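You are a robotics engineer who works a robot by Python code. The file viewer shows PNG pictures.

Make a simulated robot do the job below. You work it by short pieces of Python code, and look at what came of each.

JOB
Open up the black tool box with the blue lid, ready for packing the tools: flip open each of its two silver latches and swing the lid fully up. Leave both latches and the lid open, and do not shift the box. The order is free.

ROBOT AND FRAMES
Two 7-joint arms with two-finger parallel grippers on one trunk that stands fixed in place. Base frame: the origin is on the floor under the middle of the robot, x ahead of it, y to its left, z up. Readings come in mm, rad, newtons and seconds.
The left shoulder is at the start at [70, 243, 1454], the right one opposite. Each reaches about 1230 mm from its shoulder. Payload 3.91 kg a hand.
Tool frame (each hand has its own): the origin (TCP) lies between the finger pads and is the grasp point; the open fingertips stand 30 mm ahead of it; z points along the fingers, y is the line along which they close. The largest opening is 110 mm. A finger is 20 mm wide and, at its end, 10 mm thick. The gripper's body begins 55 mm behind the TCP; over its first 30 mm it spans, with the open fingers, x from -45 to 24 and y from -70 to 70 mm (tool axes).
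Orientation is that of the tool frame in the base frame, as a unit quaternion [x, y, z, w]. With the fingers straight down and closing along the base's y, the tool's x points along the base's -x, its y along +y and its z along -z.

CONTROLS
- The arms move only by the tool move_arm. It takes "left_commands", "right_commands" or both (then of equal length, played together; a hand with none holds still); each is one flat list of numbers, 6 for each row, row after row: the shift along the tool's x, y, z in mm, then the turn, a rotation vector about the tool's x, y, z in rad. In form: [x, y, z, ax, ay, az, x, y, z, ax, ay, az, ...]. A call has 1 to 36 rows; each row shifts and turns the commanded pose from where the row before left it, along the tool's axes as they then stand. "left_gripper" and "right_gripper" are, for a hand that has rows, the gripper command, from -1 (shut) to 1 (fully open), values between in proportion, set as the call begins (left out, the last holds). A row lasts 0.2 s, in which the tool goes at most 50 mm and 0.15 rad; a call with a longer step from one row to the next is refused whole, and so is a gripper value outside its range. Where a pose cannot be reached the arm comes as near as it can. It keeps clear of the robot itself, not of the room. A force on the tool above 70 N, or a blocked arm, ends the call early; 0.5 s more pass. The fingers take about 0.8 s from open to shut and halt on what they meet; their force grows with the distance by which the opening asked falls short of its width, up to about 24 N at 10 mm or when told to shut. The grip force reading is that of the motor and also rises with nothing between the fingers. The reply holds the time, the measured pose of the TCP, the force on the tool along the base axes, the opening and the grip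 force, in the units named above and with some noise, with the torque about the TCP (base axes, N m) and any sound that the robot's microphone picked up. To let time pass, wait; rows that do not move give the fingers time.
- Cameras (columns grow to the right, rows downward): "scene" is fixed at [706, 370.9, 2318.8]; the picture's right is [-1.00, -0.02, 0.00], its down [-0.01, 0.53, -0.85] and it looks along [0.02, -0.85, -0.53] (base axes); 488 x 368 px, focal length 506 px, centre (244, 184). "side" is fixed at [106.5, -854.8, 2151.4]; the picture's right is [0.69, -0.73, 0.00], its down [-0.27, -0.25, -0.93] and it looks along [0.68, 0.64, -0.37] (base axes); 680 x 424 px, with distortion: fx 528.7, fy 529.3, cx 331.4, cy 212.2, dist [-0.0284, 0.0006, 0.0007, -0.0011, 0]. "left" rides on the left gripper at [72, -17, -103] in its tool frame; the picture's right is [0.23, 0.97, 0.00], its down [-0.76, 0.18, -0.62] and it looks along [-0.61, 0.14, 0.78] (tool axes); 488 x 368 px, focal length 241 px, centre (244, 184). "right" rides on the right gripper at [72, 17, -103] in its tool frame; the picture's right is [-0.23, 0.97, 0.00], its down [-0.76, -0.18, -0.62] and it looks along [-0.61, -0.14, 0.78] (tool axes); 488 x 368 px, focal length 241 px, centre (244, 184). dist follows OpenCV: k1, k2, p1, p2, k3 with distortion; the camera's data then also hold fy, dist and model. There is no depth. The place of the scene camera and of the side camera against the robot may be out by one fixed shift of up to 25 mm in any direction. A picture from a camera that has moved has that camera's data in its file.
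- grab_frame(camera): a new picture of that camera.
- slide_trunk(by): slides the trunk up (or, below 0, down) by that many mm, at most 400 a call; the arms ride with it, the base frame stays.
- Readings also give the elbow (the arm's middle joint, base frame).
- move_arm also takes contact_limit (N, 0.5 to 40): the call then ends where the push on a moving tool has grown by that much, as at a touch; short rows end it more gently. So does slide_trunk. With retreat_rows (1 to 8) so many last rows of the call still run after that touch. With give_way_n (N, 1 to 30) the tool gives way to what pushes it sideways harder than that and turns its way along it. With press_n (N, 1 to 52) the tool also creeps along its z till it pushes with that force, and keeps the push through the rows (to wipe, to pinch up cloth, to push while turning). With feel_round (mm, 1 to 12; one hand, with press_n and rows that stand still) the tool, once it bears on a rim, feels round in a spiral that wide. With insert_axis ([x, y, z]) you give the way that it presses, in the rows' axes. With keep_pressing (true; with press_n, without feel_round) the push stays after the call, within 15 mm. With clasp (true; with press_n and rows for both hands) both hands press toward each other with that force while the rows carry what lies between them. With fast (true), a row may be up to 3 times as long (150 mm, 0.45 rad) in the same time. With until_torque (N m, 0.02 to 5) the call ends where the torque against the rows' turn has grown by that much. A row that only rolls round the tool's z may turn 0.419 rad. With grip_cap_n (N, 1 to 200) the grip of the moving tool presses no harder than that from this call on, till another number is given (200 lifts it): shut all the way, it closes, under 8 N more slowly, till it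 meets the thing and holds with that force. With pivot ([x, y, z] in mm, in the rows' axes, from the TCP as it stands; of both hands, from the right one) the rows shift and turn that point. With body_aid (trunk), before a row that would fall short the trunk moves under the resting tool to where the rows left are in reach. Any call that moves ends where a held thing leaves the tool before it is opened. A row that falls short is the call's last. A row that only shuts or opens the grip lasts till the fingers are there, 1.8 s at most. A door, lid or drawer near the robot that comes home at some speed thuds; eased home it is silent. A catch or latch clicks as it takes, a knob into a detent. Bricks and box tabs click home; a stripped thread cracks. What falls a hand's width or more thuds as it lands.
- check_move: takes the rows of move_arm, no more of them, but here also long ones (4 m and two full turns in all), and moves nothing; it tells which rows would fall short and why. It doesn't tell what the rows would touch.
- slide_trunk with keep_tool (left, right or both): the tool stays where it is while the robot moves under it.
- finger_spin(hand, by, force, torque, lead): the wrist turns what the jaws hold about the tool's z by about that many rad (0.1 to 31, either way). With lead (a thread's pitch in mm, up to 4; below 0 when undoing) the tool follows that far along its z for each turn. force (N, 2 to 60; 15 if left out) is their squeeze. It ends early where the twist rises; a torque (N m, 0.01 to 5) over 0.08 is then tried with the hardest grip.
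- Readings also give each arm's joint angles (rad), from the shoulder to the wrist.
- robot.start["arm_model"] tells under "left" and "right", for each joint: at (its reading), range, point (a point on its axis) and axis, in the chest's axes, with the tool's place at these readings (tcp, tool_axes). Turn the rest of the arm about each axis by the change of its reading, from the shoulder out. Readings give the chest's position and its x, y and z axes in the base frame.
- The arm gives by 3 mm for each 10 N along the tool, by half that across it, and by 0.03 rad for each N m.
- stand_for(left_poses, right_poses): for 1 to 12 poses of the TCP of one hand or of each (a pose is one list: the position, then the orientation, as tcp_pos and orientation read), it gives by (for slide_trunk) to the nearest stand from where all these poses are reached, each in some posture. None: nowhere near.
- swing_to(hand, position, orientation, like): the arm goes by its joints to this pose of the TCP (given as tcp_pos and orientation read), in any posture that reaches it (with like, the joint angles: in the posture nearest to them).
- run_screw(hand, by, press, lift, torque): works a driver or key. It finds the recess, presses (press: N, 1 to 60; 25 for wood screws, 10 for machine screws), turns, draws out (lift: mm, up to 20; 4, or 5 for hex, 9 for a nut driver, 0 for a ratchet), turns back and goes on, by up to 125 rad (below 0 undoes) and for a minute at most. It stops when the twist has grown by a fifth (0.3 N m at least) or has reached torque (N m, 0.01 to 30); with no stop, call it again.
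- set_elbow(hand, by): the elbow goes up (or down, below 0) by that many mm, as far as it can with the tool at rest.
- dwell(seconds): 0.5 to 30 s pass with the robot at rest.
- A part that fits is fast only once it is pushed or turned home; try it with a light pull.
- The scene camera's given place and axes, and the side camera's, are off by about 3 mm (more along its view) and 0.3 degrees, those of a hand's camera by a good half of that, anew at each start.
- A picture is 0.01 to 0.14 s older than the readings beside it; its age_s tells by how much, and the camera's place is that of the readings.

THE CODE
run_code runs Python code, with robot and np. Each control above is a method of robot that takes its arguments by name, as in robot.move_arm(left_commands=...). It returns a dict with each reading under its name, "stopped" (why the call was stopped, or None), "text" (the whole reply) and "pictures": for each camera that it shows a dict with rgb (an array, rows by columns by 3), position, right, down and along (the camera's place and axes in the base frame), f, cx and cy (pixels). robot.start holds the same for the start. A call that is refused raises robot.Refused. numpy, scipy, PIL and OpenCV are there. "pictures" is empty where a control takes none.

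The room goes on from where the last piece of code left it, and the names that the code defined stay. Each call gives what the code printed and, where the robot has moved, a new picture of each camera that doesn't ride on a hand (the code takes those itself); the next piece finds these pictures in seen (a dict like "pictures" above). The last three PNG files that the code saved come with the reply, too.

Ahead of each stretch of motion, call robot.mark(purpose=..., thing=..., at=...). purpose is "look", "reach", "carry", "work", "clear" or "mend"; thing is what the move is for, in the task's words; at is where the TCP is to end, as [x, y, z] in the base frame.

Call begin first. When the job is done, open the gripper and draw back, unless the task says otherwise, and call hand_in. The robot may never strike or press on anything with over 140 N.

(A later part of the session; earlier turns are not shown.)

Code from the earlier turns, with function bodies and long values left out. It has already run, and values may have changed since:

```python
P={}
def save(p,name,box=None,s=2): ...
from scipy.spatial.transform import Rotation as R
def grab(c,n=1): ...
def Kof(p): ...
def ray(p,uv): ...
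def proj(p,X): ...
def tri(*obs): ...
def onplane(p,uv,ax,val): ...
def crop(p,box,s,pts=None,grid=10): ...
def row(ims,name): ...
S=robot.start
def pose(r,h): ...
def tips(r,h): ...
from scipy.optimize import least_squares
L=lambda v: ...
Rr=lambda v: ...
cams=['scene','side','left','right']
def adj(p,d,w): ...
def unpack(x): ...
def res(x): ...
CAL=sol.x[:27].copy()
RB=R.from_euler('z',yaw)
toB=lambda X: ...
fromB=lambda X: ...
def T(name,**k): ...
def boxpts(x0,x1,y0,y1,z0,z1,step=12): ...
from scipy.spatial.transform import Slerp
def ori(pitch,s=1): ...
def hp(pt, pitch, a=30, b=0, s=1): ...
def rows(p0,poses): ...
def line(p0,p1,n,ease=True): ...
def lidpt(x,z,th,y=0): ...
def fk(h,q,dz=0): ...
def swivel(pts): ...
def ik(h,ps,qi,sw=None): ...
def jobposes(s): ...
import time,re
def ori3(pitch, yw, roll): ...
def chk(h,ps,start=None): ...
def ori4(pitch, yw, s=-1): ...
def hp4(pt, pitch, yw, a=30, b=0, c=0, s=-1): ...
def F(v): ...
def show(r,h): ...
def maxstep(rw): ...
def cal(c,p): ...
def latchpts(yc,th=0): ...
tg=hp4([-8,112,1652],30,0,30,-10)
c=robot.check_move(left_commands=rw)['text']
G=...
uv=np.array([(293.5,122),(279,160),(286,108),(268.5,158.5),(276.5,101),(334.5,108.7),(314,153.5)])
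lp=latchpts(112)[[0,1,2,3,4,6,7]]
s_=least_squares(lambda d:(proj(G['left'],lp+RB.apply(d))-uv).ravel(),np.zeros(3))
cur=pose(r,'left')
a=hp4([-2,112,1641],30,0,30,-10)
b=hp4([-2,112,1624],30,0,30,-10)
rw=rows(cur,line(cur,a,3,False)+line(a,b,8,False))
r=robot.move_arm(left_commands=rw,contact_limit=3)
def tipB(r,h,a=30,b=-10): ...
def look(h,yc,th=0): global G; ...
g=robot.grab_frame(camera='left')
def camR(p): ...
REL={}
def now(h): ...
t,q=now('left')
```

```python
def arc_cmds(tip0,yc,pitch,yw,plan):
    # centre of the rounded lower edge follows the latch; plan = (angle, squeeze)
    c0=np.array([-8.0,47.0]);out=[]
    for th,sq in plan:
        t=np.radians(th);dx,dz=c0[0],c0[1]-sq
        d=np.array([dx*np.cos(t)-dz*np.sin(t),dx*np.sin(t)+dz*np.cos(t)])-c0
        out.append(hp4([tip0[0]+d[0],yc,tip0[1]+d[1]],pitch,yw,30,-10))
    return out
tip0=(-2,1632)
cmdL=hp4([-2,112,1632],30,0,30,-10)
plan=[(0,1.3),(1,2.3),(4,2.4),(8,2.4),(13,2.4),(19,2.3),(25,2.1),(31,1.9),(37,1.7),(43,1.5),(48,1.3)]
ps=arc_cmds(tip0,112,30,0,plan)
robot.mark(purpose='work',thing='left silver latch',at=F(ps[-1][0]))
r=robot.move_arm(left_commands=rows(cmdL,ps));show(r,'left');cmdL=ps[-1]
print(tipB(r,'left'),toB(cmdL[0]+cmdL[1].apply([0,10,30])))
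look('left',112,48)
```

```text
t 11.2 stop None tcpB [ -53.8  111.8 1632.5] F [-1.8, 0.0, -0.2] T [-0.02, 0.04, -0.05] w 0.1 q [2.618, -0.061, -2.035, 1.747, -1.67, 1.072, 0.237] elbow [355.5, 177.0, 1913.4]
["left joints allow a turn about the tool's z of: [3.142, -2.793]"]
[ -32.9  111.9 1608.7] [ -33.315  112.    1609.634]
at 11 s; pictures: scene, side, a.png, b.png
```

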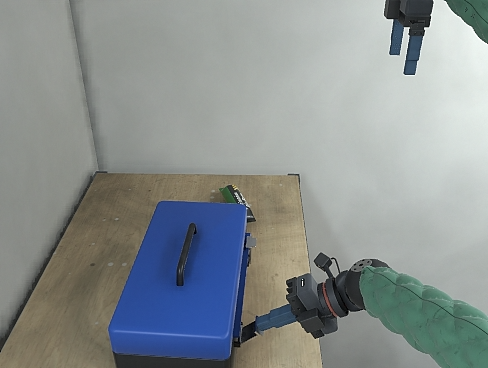

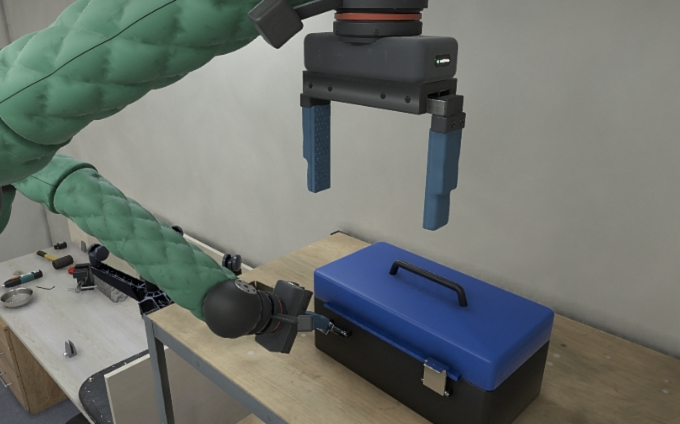

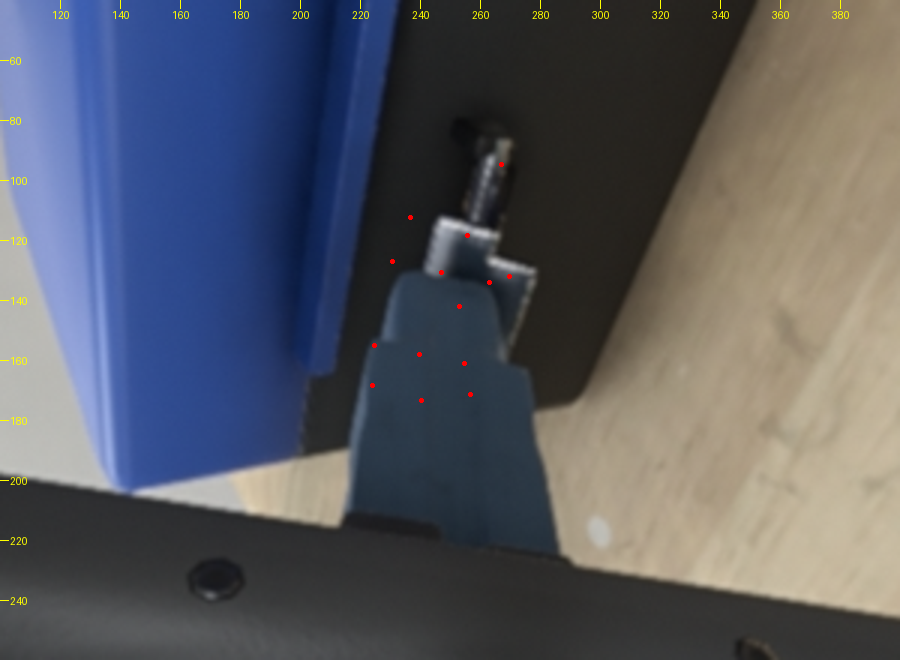

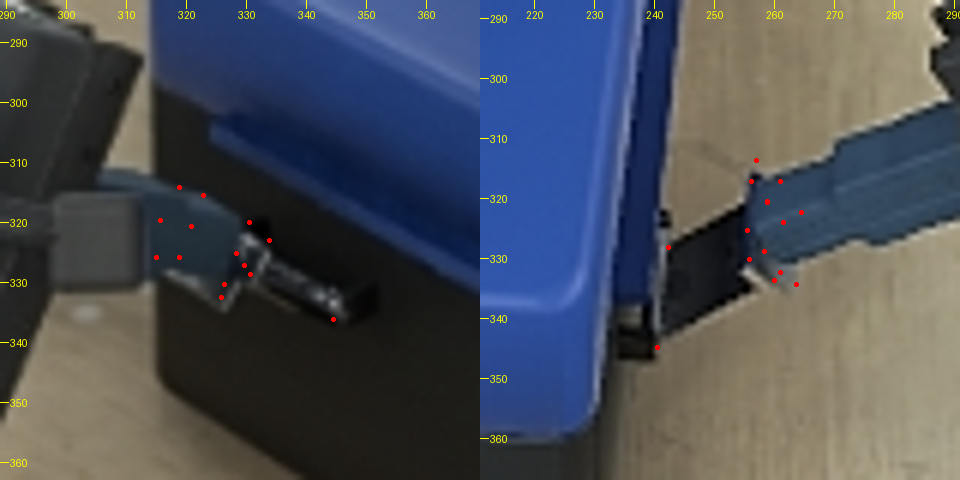

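```python
ps=arc_cmds(tip0,112,30,0,[(53,0.5),(58,-1),(62,-4),(64,-9),(64,-14)])
robot.mark(purpose='work',thing='left silver latch',at=F(ps[-1][0]))
r=robot.move_arm(left_commands=rows(cmdL,ps));show(r,'left');cmdL=ps[-1]
print(tipB(r,'left'),toB(cmdL[0]+cmdL[1].apply([0,10,30])))
look('left',112,90)
```

```text
t 12.5 stop None tcpB [ -71.5  112.6 1625.6] F [-0.2, -0.5, 0.6] T [-0.03, -0.05, -0.02] w 0.1 q [2.63, -0.058, -2.023, 1.785, -1.676, 1.084, 0.271] elbow [347.2, 176.2, 1914.0]
["left joints allow a turn about the tool's z of: [3.142, -2.793]"]
[ -50.7  112.7 1601.8] [ -52.333  112.    1604.55 ]
at 12 s; pictures: scene, side, a.png, b.png
```

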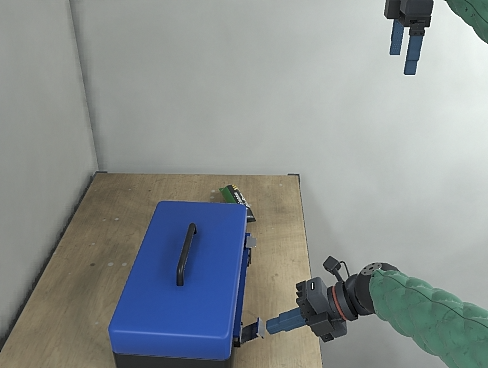

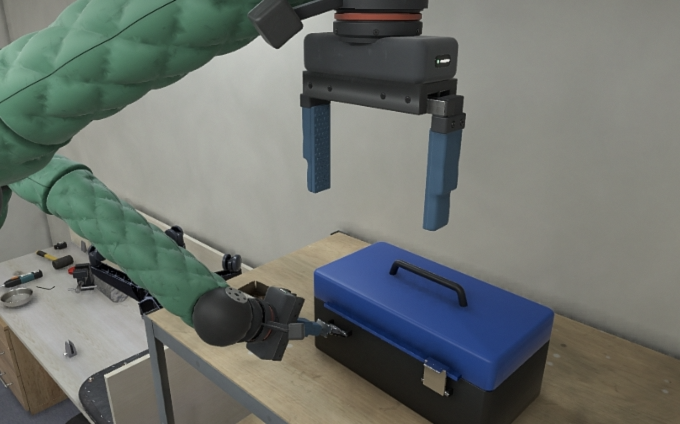

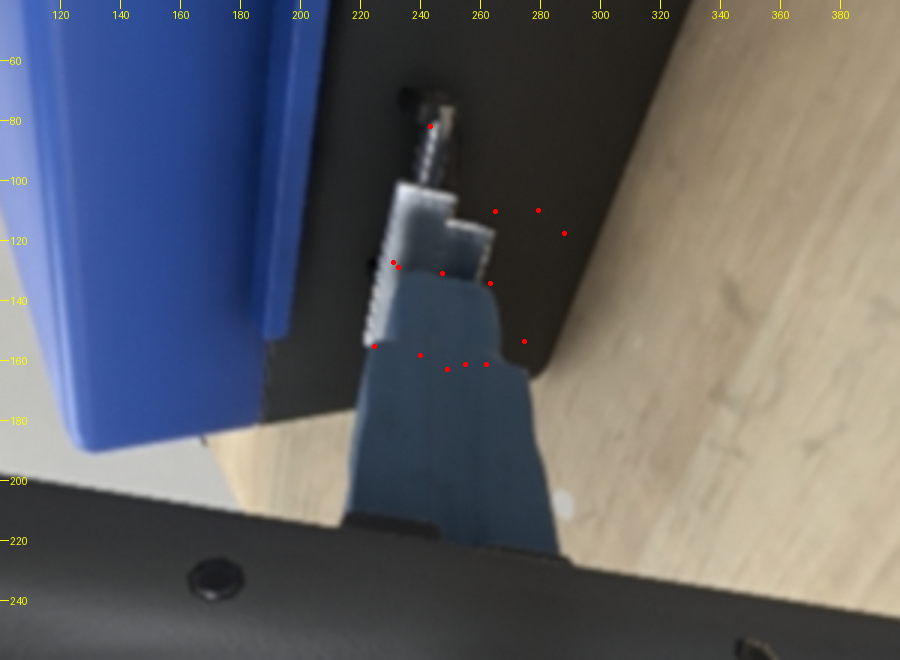

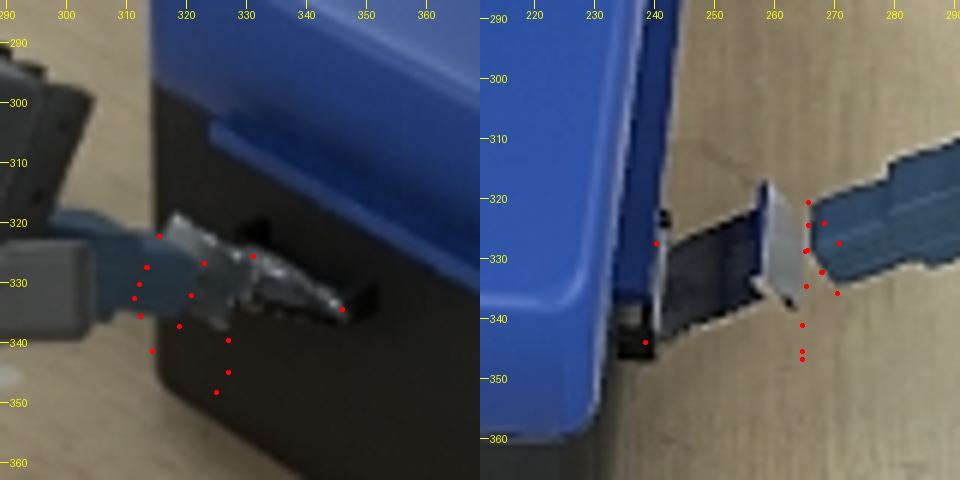

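```python
def hookend(th):
    t=np.radians(th);return np.array([3.5+8*np.cos(t)-43*np.sin(t),1589.5+8*np.sin(t)+43*np.cos(t)])
def pushpose(th,yc,pitch=30,yw=0,over=8):
    p=hookend(th);return hp4([p[0],yc,p[1]],pitch,yw,30-over,-10)
ps=[hp4([x,112,z],30,0,30,-10) for x,z in[(-46,1614),(-39,1622),(-31,1625),(-24,1622)]]+[pushpose(th,112) for th in range(58,112,5)]
robot.mark(purpose='work',thing='left silver latch',at=F(ps[-1][0]))
r=robot.move_arm(left_commands=rows(cmdL,ps),contact_limit=5);show(r,'left')
print(tipB(r,'left'))
look('left',112,90)
```

```text
t 16.2 stop stopped in row 12 (left hand): the force on the tool changed by as much as was asked; the commanded pose now lies on the row's line, as far along as the tool got tcpB [ -50.8  114.  1620. ] F [1.3, -1.7, 1.9] T [0.02, -0.04, 0.0] w 0.1 q [2.609, -0.061, -2.04, 1.761, -1.693, 1.07, 0.262] elbow [359.0, 175.8, 1908.0]
["left joints allow a turn about the tool's z of: [3.142, -2.793]", "stopped in row 12 (left hand): the force on the tool changed by as much as was asked; the commanded pose now lies on the row's line, as far along as the tool got"]
[ -29.9  114.1 1596.3]
at 16 s; pictures: scene, side, a.png, b.png
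```

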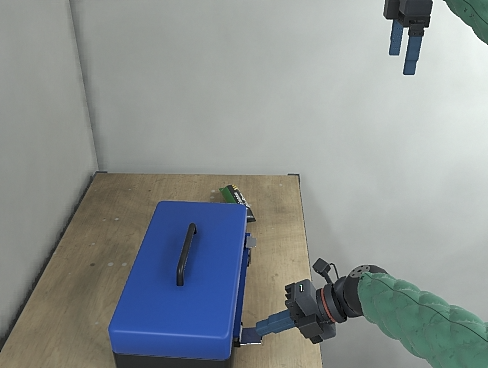

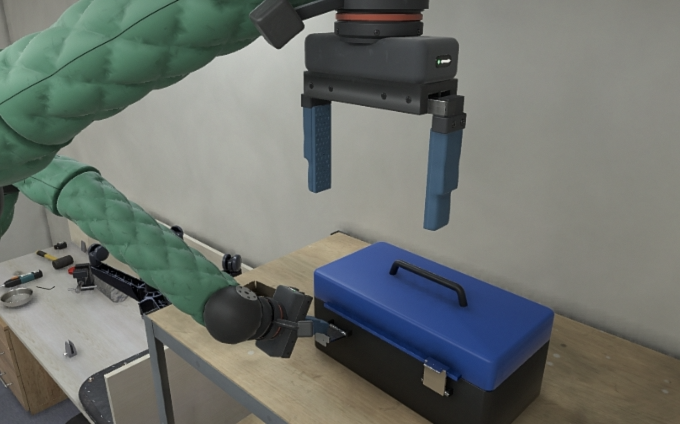

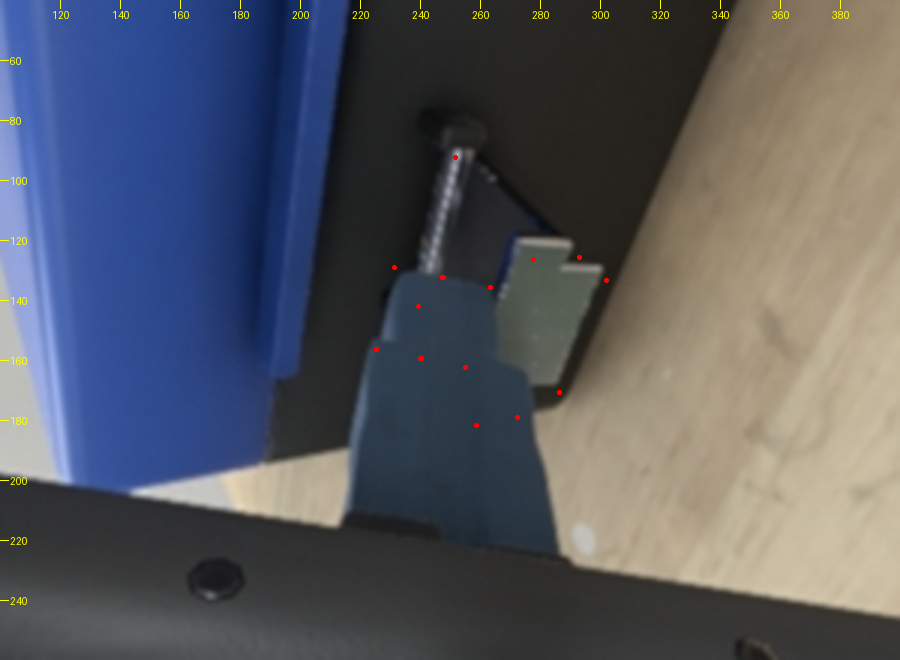

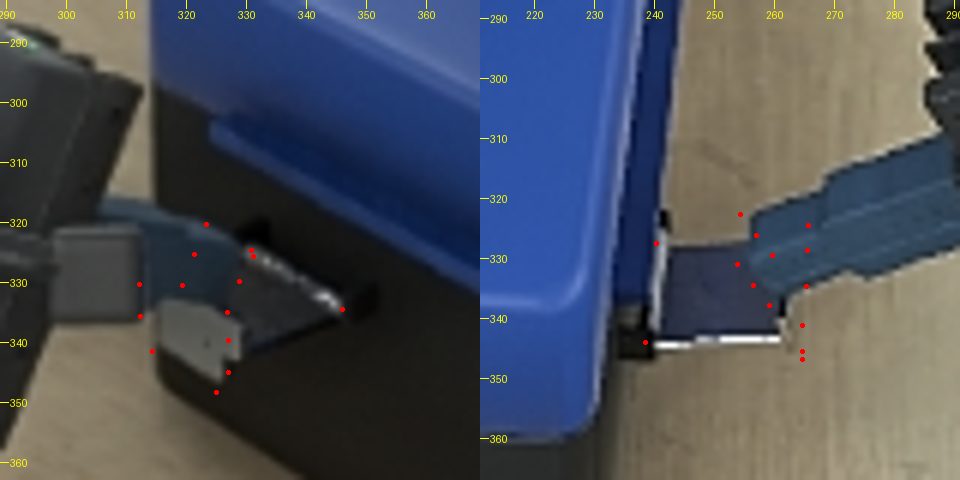

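```python
def bez(p0,ctrl,p1,n,rot=lambda u:u):
    sl=Slerp([0,1],R.concatenate([p0[1],p1[1]]));o=[]
    for i in range(1,n+1):
        u=i/n;u=u*u*(3-2*u);pp=np.array([p0[0]]+list(ctrl)+[p1[0]])
        while len(pp)>1:pp=pp[:-1]*(1-u)+pp[1:]*u
        o.append((pp[0],sl(float(np.clip(rot(u),0,1)))))
    return o
cur=pose(r,'left')
park=(np.array([630.,20,1760]),ori4(30,0))
ps=bez(cur,[cur[0]+[-35,0,70]],park,14);rw=rows(cur,ps);print(maxstep(rw))
c=robot.check_move(left_commands=rw)['text'];print(c)
if 'every row' in c:
    robot.mark(purpose='clear',thing='left silver latch',at=F(park[0]))
    r=robot.move_arm(left_commands=rw);show(r,'left')
cur=pose(r,'right')
for yw in(0,15,25):
  for k in(1,1.6):
    tgR=hp4([-4,-112,1647],30,yw,30,-10)
    ps=bez(cur,[np.array([660,-540,1900.])],tgR,26,lambda u:u**k);rw=rows(cur,ps+[hp4([-2,-112,1630],30,yw,30,-10),hp4([-33,-112,1612],30,yw,30,-10),hp4([-32,-112,1592],30,yw,30,-10),hp4([-30,-50,1620],15,30,30,-40,-10),hp4([13,-50,1615],15,30,30,-40,-10)])
    print(yw,k,maxstep(rw[:26*6]),robot.check_move(right_commands=rw)['text'][:200])
```

```text
(np.float64(43.9), np.float64(0.0))
every row is in reach
t 20.2 stop None tcpB [-120.4  406.6 1760.5] F [-1.2, -0.2, 0.3] T [0.03, 0.01, 0.0] w 0.1 q [2.658, 0.572, -1.883, 2.066, -1.688, 1.251, -0.094] elbow [298.7, 508.5, 1869.4]
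["left joints allow a turn about the tool's z of: [2.793, -3.142]"]
0 1 (np.float64(26.6), np.float64(0.103)) right hand would fall short: row 15, 16, 17, 18, 19, 20, 21, 22, 23, 24, 25, 26, 27, 28, 29, 30, 31 (row 15: the arm would meet the robot's body; short by 19.0 mm and 0.07 rad; another posture of the 
0 1.6 (np.float64(26.6), np.float64(0.123)) every row is in reach
15 1 (np.float64(26.6), np.float64(0.11)) every row is in reach
15 1.6 (np.float64(26.6), np.float64(0.131)) every row is in reach
25 1 (np.float64(26.6), np.float64(0.115)) every row is in reach
25 1.6 (np.float64(26.6), np.float64(0.138)) every row is in reach
at 20 s; pictures: scene, side
```

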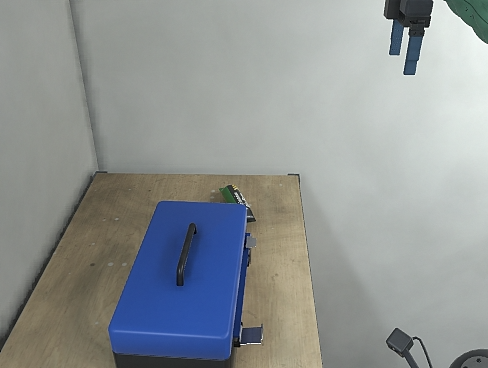

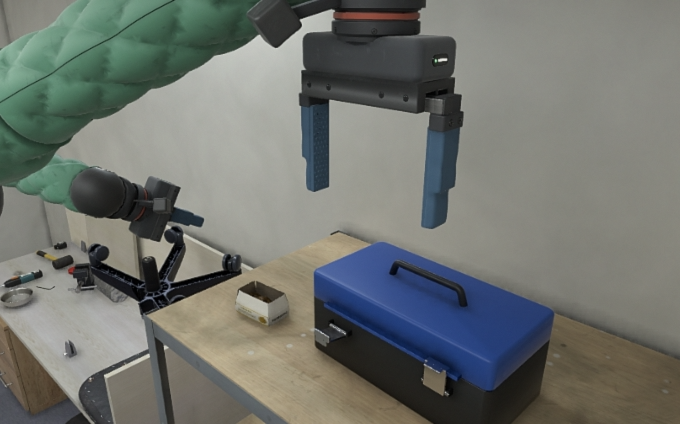

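```python
YW=10
def rp(x,z,a=30):return hp4([x,-117,z],30,YW,a,-10,-7)
tgR=rp(-3,1645)
ps=bez(cur,[np.array([660,-540,1900.])],tgR,23,lambda u:u**1.6);rw=rows(cur,ps);print(maxstep(rw))
c=robot.check_move(right_commands=rw)['text'];print(c)
if 'every row' in c:
    robot.mark(purpose='reach',thing='right silver latch',at=F(tgR[0]))
    r=robot.move_arm(right_commands=rw,right_gripper=-1);show(r,'right');print(toB(tgR[0]),toB(now('right')[0]),(pose(r,'right')[1]*tgR[1].inv()).as_rotvec())
    look('right',-112)
```

```text
(np.float64(30.2), np.float64(0.145))
every row is in reach
t 25.8 stop None tcpB [ -25.4 -115.7 1671.8] F [0.4, 0.1, 0.5] T [-0.02, 0.03, -0.01] w 0.0 q [2.862, -0.199, 2.327, 2.007, 1.627, 0.958, -0.129] elbow [242.6, -159.3, 1961.2]
["right joints allow a turn about the tool's z of: [3.142, -2.793]"]
[ -24.639 -115.316 1669.04 ] [ -25.034 -115.946 1671.802] [-0.     0.001 -0.007]
at 26 s; pictures: scene, side, a.png, b.png
```

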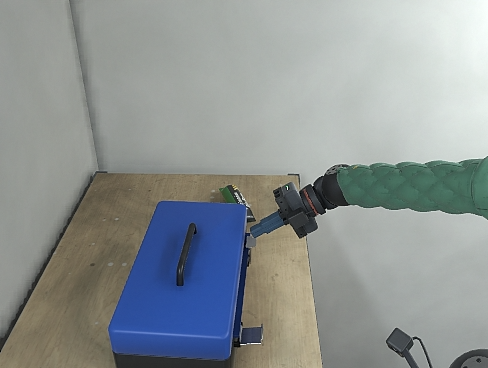

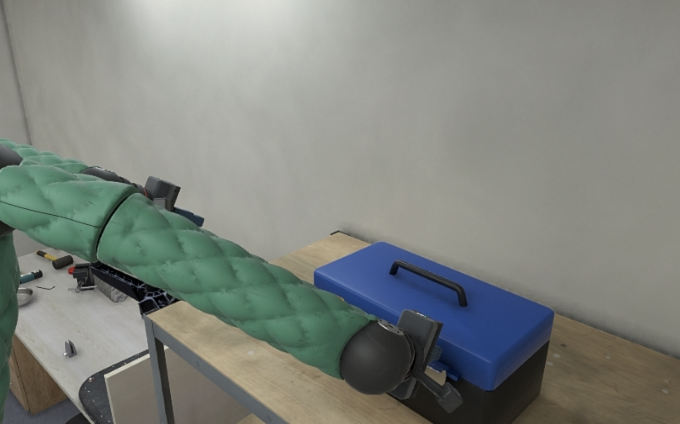

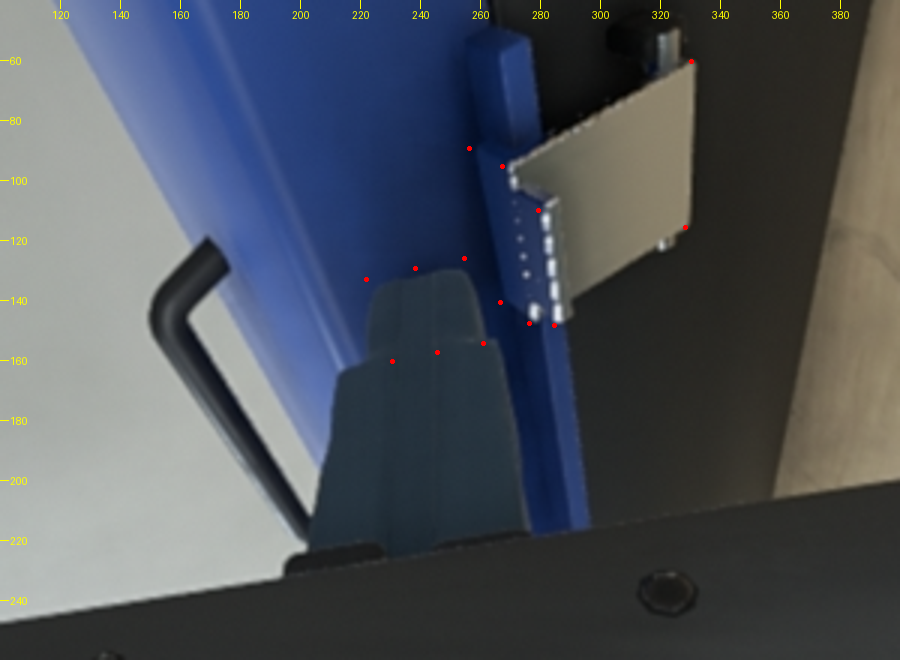

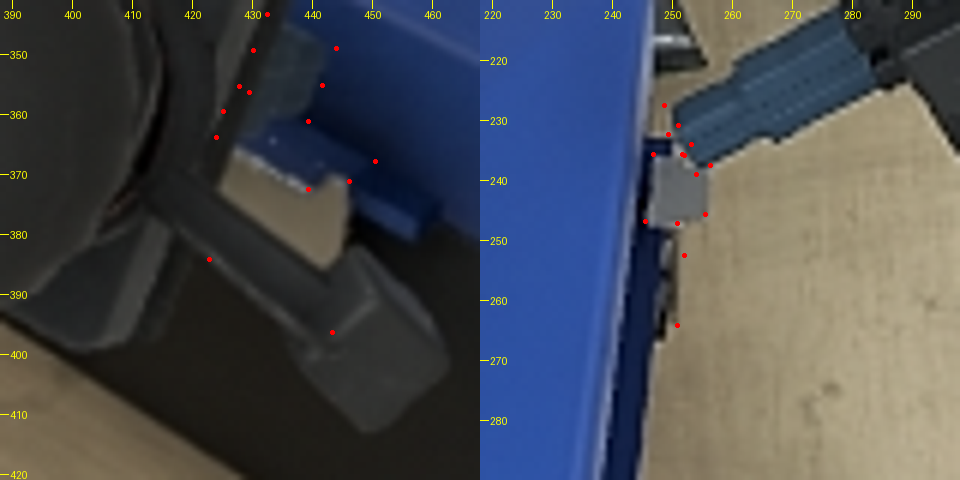

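```python
cur=((pose(r,'right')[0]+now('right')[0])/2,tgR[1])
a=rp(-0.5,1638);b=rp(-0.5,1624)
rw=rows(cur,line(cur,a,2,False)+line(a,b,7,False))
robot.mark(purpose='reach',thing='right silver latch',at=F(rp(-0.5,1631)[0]))
r=robot.move_arm(right_commands=rw,contact_limit=3);show(r,'right')
def tipR(ps_):return toB(ps_[0]+ps_[1].apply([7,10,30])).round(1)
print(tipR(pose(r,'right')),tipR(now('right')))
look('right',-112)
```

```text
t 27.8 stop stopped in row 7 (right hand): the force on the tool changed by as much as was asked; the commanded pose now lies on the row's line, as far along as the tool got tcpB [ -22.8 -114.8 1655. ] F [-1.4, -1.1, 1.2] T [-0.06, -0.04, -0.06] w 0.0 q [2.782, -0.251, 2.262, 2.025, 1.705, 1.042, -0.157] elbow [278.8, -135.4, 1943.1]
["right joints allow a turn about the tool's z of: [3.142, -0.175]", "stopped in row 7 (right hand): the force on the tool changed by as much as was asked; the commanded pose now lies on the row's line, as far along as the tool got"]
[  -1.1 -116.7 1631. ] [  -0.2 -116.8 1630.9]
at 28 s; pictures: scene, side, a.png, b.png
```

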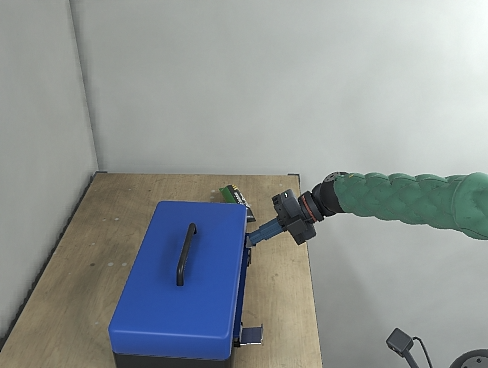

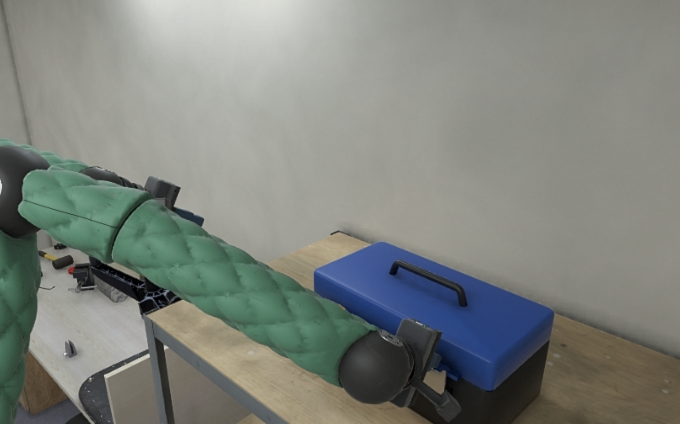

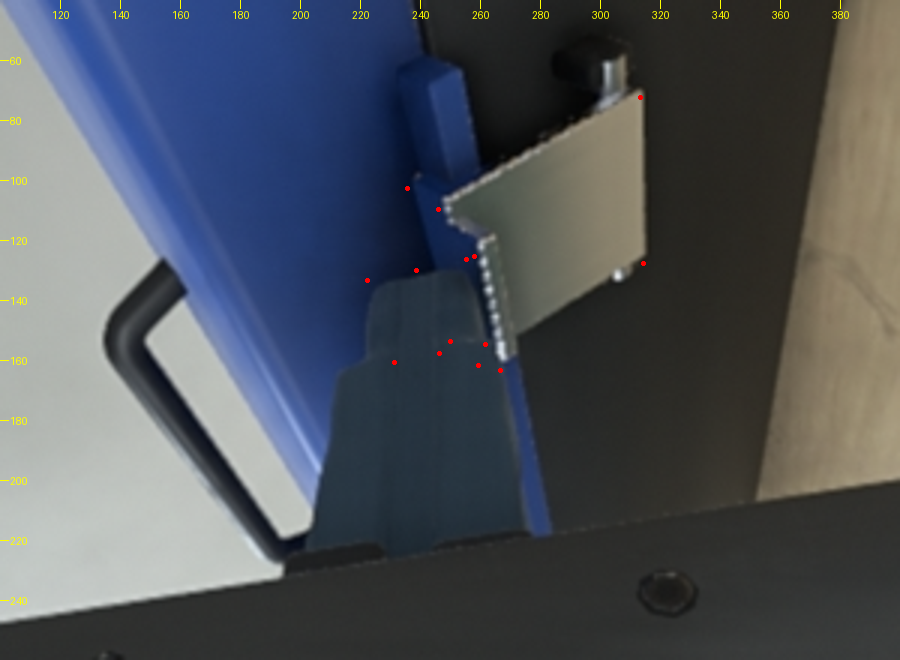

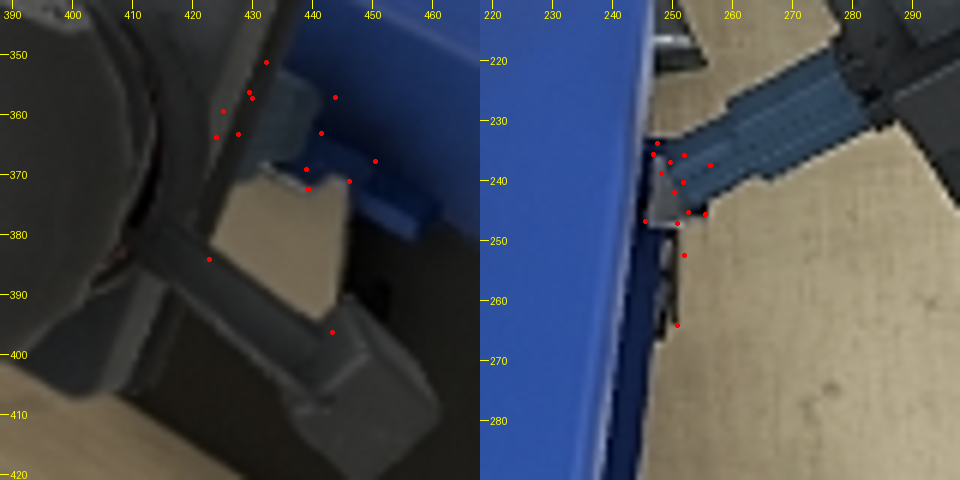

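```python
def arcR(plan,tip0=(-0.6,1631)):
    c0=np.array([-8.0,46.0]);out=[]
    for th,sq in plan:
        t=np.radians(th);dx,dz=c0[0],c0[1]-sq
        d=np.array([dx*np.cos(t)-dz*np.sin(t),dx*np.sin(t)+dz*np.cos(t)])-c0
        out.append(rp(tip0[0]+d[0],tip0[1]+d[1]))
    return out
cmdR=rp(-0.6,1631)
ps=arcR([(0,1.2),(1,2.2),(4,2.3),(8,2.3),(13,2.3),(19,2.2),(25,2.1),(31,1.9),(37,1.7),(42,1.3)])
rw=rows(cmdR,ps);c=robot.check_move(right_commands=rw)['text'];print(c)
if 'every row' in c:
    robot.mark(purpose='work',thing='right silver latch',at=F(ps[-1][0]))
    r=robot.move_arm(right_commands=rw);show(r,'right');cmdR=ps[-1]
    print(tipR(pose(r,'right')),tipR(now('right')),tipR(cmdR))
    look('right',-112,45)
```

```text
every row is in reach
t 30.1 stop None tcpB [ -52.2 -113.9 1637.6] F [-1.1, 1.4, 1.0] T [-0.01, 0.0, 0.0] w 0.0 q [2.798, -0.255, 2.25, 2.094, 1.721, 1.061, -0.22] elbow [270.2, -135.7, 1944.4]
["right joints allow a turn about the tool's z of: [3.142, -0.175]"]
[ -30.5 -115.7 1613.6] [ -29.1 -117.1 1612.4] [ -28.5 -117.  1612.9]
at 30 s; pictures: scene, side, a.png, b.png
```

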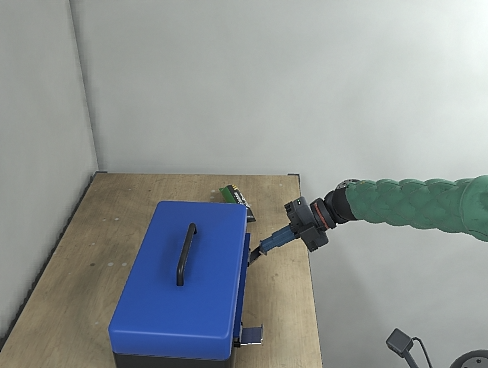

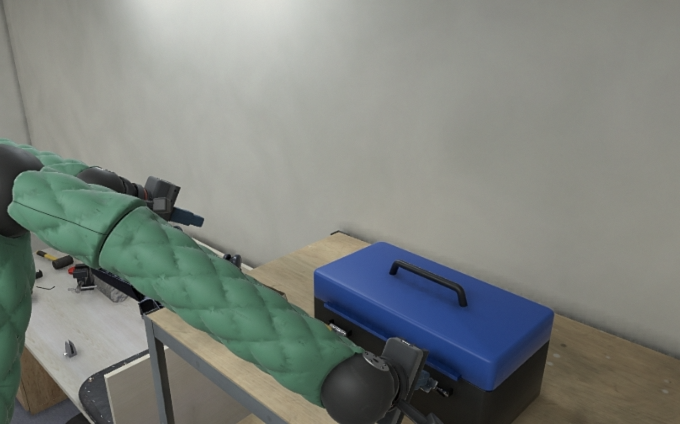

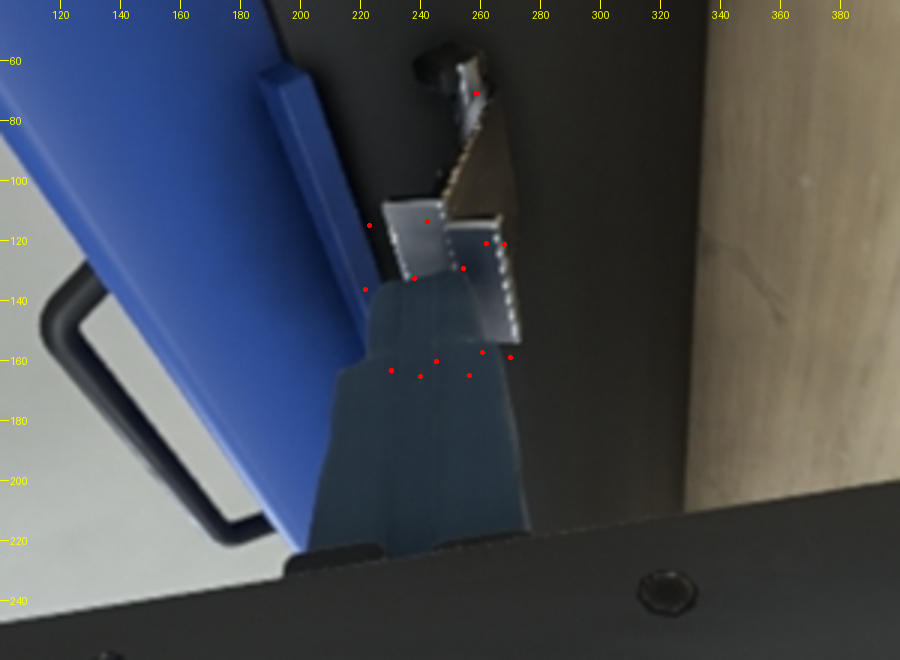

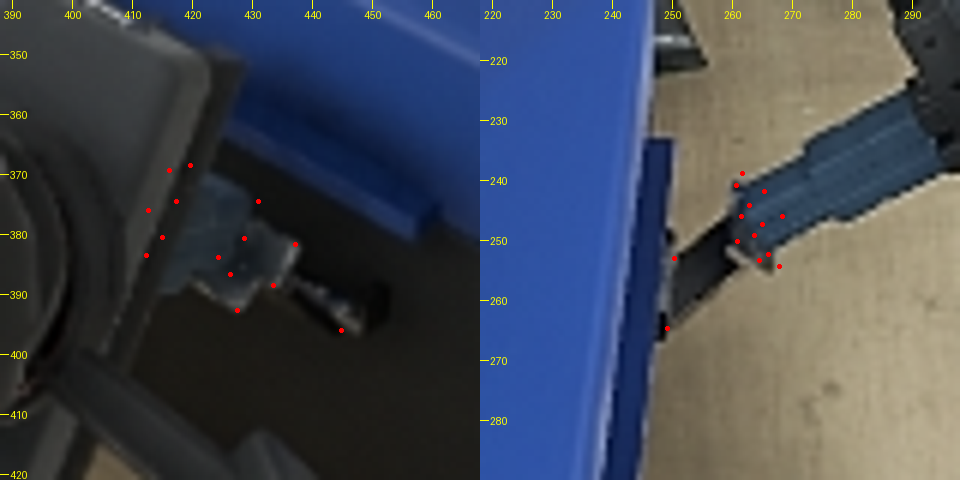

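```python
def hookend(th):
    t=np.radians(th);return np.array([5+7*np.cos(t)-42.5*np.sin(t),1591+7*np.sin(t)+42.5*np.cos(t)])
ps=[rp(x,z) for x,z in[(-31.5,1617),(-28,1624),(-21,1629),(-14,1627)]]+[rp(*hookend(th),20) for th in range(46,101,5)]
rw=rows(cmdR,ps);c=robot.check_move(right_commands=rw)['text'];print(c)
if 'every row' in c:
    robot.mark(purpose='work',thing='right silver latch',at=F(rp(*hookend(88),20)[0]))
    r=robot.move_arm(right_commands=rw,contact_limit=5);show(r,'right')
    print(tipR(pose(r,'right')),tipR(now('right')))
    look('right',-112,90)
```

```text
every row is in reach
t 34.1 stop stopped in row 15 (right hand): the force on the tool changed by as much as was asked; the commanded pose now lies on the row's line, as far along as the tool got tcpB [ -49.9 -110.2 1619.2] F [-0.9, -1.2, 2.2] T [-0.03, -0.03, -0.03] w 0.0 q [2.78, -0.253, 2.26, 2.115, 1.758, 1.061, -0.26] elbow [279.6, -135.2, 1941.6]
["right joints allow a turn about the tool's z of: [3.316, 0.0]", "stopped in row 15 (right hand): the force on the tool changed by as much as was asked; the commanded pose now lies on the row's line, as far along as the tool got"]
[ -28.2 -112.1 1595.2] [ -29.1 -113.3 1595.5]
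at 34 s; pictures: scene, side, a.png, b.png
```

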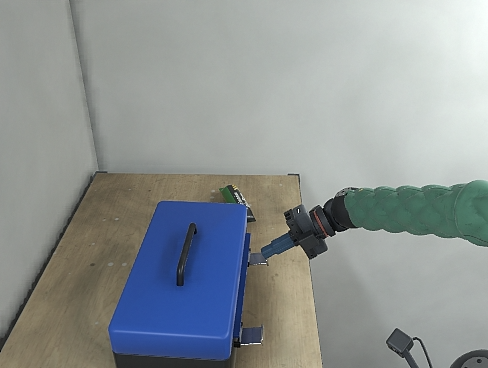

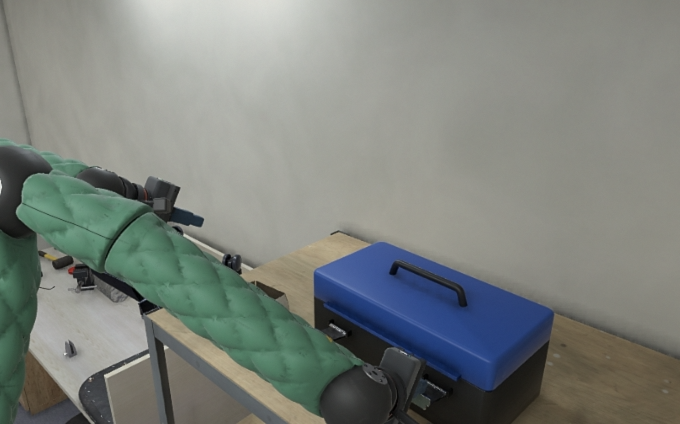

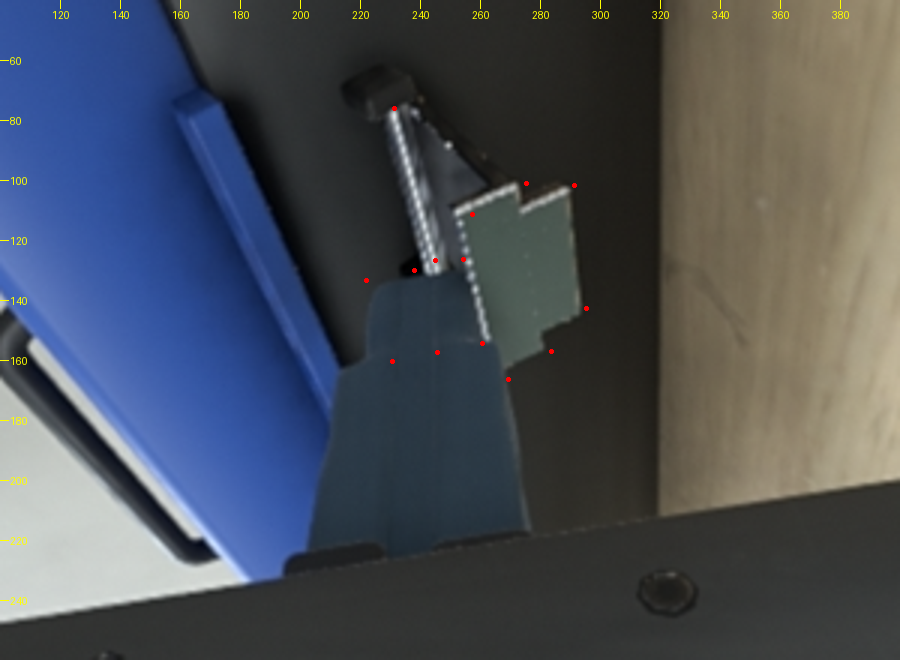

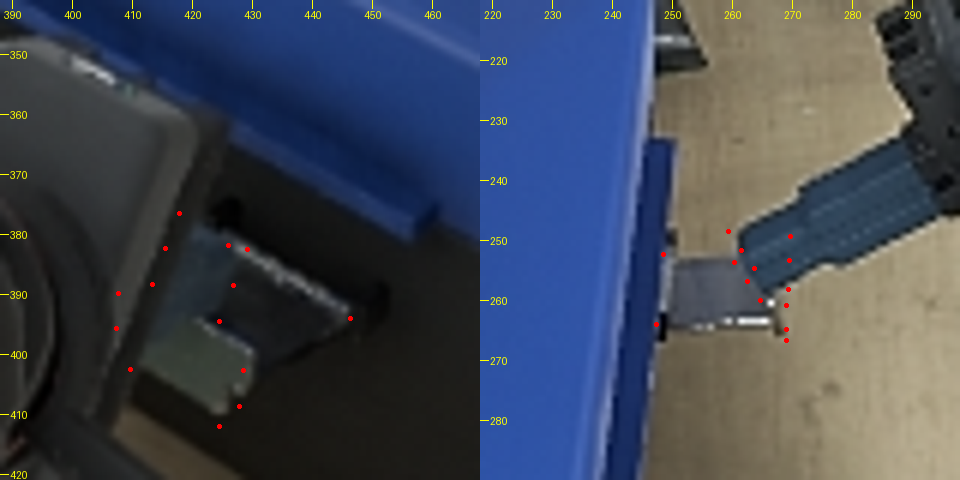

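```python
def forkpose(th,pitch,yw,d,w,y0,gap=0):
    # lower pad lies on the lid's front rim, its tip d past the lip's outer edge
    be=np.radians(pitch-th);dirv=np.array([np.cos(be),-np.sin(be)]);nrm=np.array([np.sin(be),np.cos(be)])
    e0=np.array([4.,1622]);e1=np.array([19.,1622])
    off=min(0,(e1-e0)@nrm)
    tip=e0+dirv*d+nrm*(off-gap)
    return hp4(lidpt(tip[0],tip[1],th,y0),pitch,yw,30,-w/2,0)
cur=((pose(r,'right')[0]+now('right')[0])/2,tgR[1])
W=80
def partA(y0,yw0):
    ths=[0,1.5,4,7,11,15,20,25,30,35,40,45,49,52,54]
    return [forkpose(t,np.interp(t,[0,7,54],[15,17,52]),np.interp(t,[0,11,54],[yw0,yw0,8]),np.interp(t,[0,7,40],[3,2,42]),W,y0) for t in ths]
for y0,yw0 in[(-20,38),(-35,35),(-35,40),(-50,35)]:
    under=forkpose(0,15,yw0,3,W,y0,6)
    pre=(under[0]+RB.apply([-22,-14,0]),under[1])
    mid=(under[0]+RB.apply([-34,-32,0]),ori4(19,yw0-4))
    ps=bez(cur,[cur[0]+[0,0,30]],mid,6)+line(mid,pre,2,False)+line(pre,under,2,False)+partA(y0,yw0)
    ps+=[forkpose(t,p_,0,d,62,y0) for t,p_,d in[(70,62,45),(85,65,52),(95,63,58),(105,60,64),(115,60,66)]]
    print(y0,yw0,robot.check_move(right_commands=rows(cur,ps))['text'][:220])
print(toB(cur[0]),toB(mid[0]),toB(under[0]))
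```

```text
-20 38 right hand would fall short: row 30 (row 30: the arm is stretched; short by 31.0 mm and 0.0 rad; no clear posture reaches the last pose from here; it does with the tool turned by [-0.035, -0.524, 0.0] rad about the base 
-35 35 right hand would fall short: row 30 (row 30: joint 4 at its end (1 is at the shoulder); short by 34.0 mm and 0.0 rad; no clear posture reaches the last pose from here; it does with the tool turned by [-0.035, -0.524, 0.0
-35 40 right hand would fall short: row 30 (row 30: the arm is stretched; short by 35.0 mm and 0.0 rad; no clear posture reaches the last pose from here; it does with the tool turned by [-0.035, -0.524, 0.0] rad about the base 
-50 35 right hand would fall short: row 30 (row 30: the arm is stretched; short by 38.0 mm and 0.0 rad; no clear posture reaches the last pose from here; with body_aid the robot looks for a place from which the rows are in reac
[ -50.336 -110.89  1619.352] [ -42.04   -99.207 1660.425] [  -8.04   -67.207 1660.425]
at 34 s; pictures: scene, side
```

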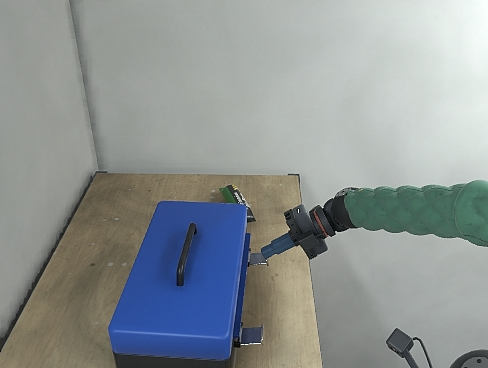

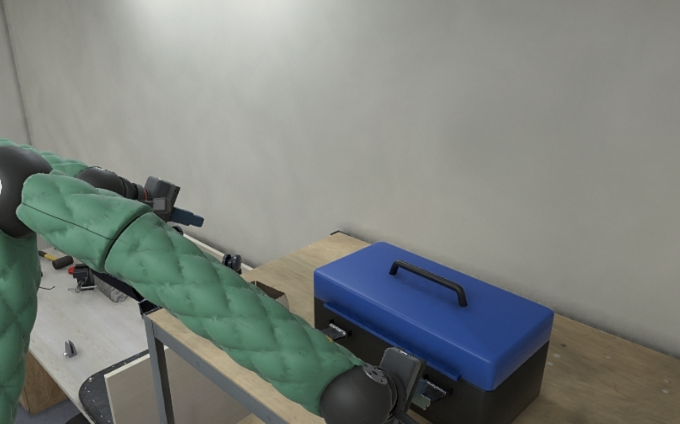

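```python
Y0,YW0=-20,38
under=forkpose(0,15,YW0,5,W,Y0,6)
pre=(under[0]+RB.apply([-22,-14,0]),under[1])
mid=(under[0]+RB.apply([-38,-38,0]),ori4(19,YW0-5))
ps1=bez(cur,[cur[0]+[0,0,30]],mid,6)
ps2=line(mid,pre,5,False)+line(pre,under,6,False)
c=robot.check_move(right_commands=rows(cur,ps1+ps2))['text'];print(c,maxstep(rows(cur,ps1+ps2)))
if 'every row' in c:
    robot.mark(purpose='reach',thing='blue lid',at=F(under[0]))
    r=robot.move_arm(right_commands=rows(cur,ps1));show(r,'right')
    m=pose(r,'right');print(m[0]-mid[0])
    if r['stopped'] is None and np.linalg.norm(m[0]-mid[0])<8:
        m=((m[0]+now('right')[0]+mid[0])/3,mid[1])
        r=robot.move_arm(right_commands=rows(m,ps2),right_gripper=W/55-1,contact_limit=4);show(r,'right')
        print(toB(under[0]),toB(now('right')[0]))
def lidlook(th):
    global G
    G={c:cal(c,grab(c,2)) for c in('scene','side','right')}
    lp=np.vstack([boxpts(16,223,-200,200,1622,1677,20),boxpts(4,16,-150,150,1622,1628,20)])
    pts=fromB(np.vstack([[lidpt(x,z,th,y) for x,y,z in lp],boxpts(16,223,-200,200,1498,1622,20)]))
    row([crop(G['right'],(0,0,488,280),2.2,pts,40)],'a.png')
    row([crop(G['scene'],(20,90,330,368),3.5,pts,20)],'b.png')
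lidlook(0)
```

```text
every row is in reach (np.float64(13.5), np.float64(0.107))
t 36.4 stop None tcpB [ -41.8  -78.3 1658. ] F [0.4, 0.5, -0.9] T [-0.04, 0.0, 0.0] w 0.0 q [2.724, -0.197, 2.218, 2.042, 1.801, 1.527, -0.349] elbow [307.4, -164.4, 1934.0]
["right joints allow a turn about the tool's z of: [3.316, -1.047]"]
[ 1.307 -1.898 -1.666]
t 39.7 stop None tcpB [  -8.4  -38.  1660.6] F [-0.5, 0.6, -0.4] T [-0.01, -0.01, 0.02] w 79.4 q [2.709, -0.206, 2.297, 2.011, 1.874, 1.557, -0.379] elbow [318.2, -157.3, 1927.2]
["right joints allow a turn about the tool's z of: [3.316, -0.698]"]
[  -5.205  -38.47  1659.666] [  -7.701  -37.945 1659.597]
at 40 s; pictures: scene, side, a.png, b.png
```

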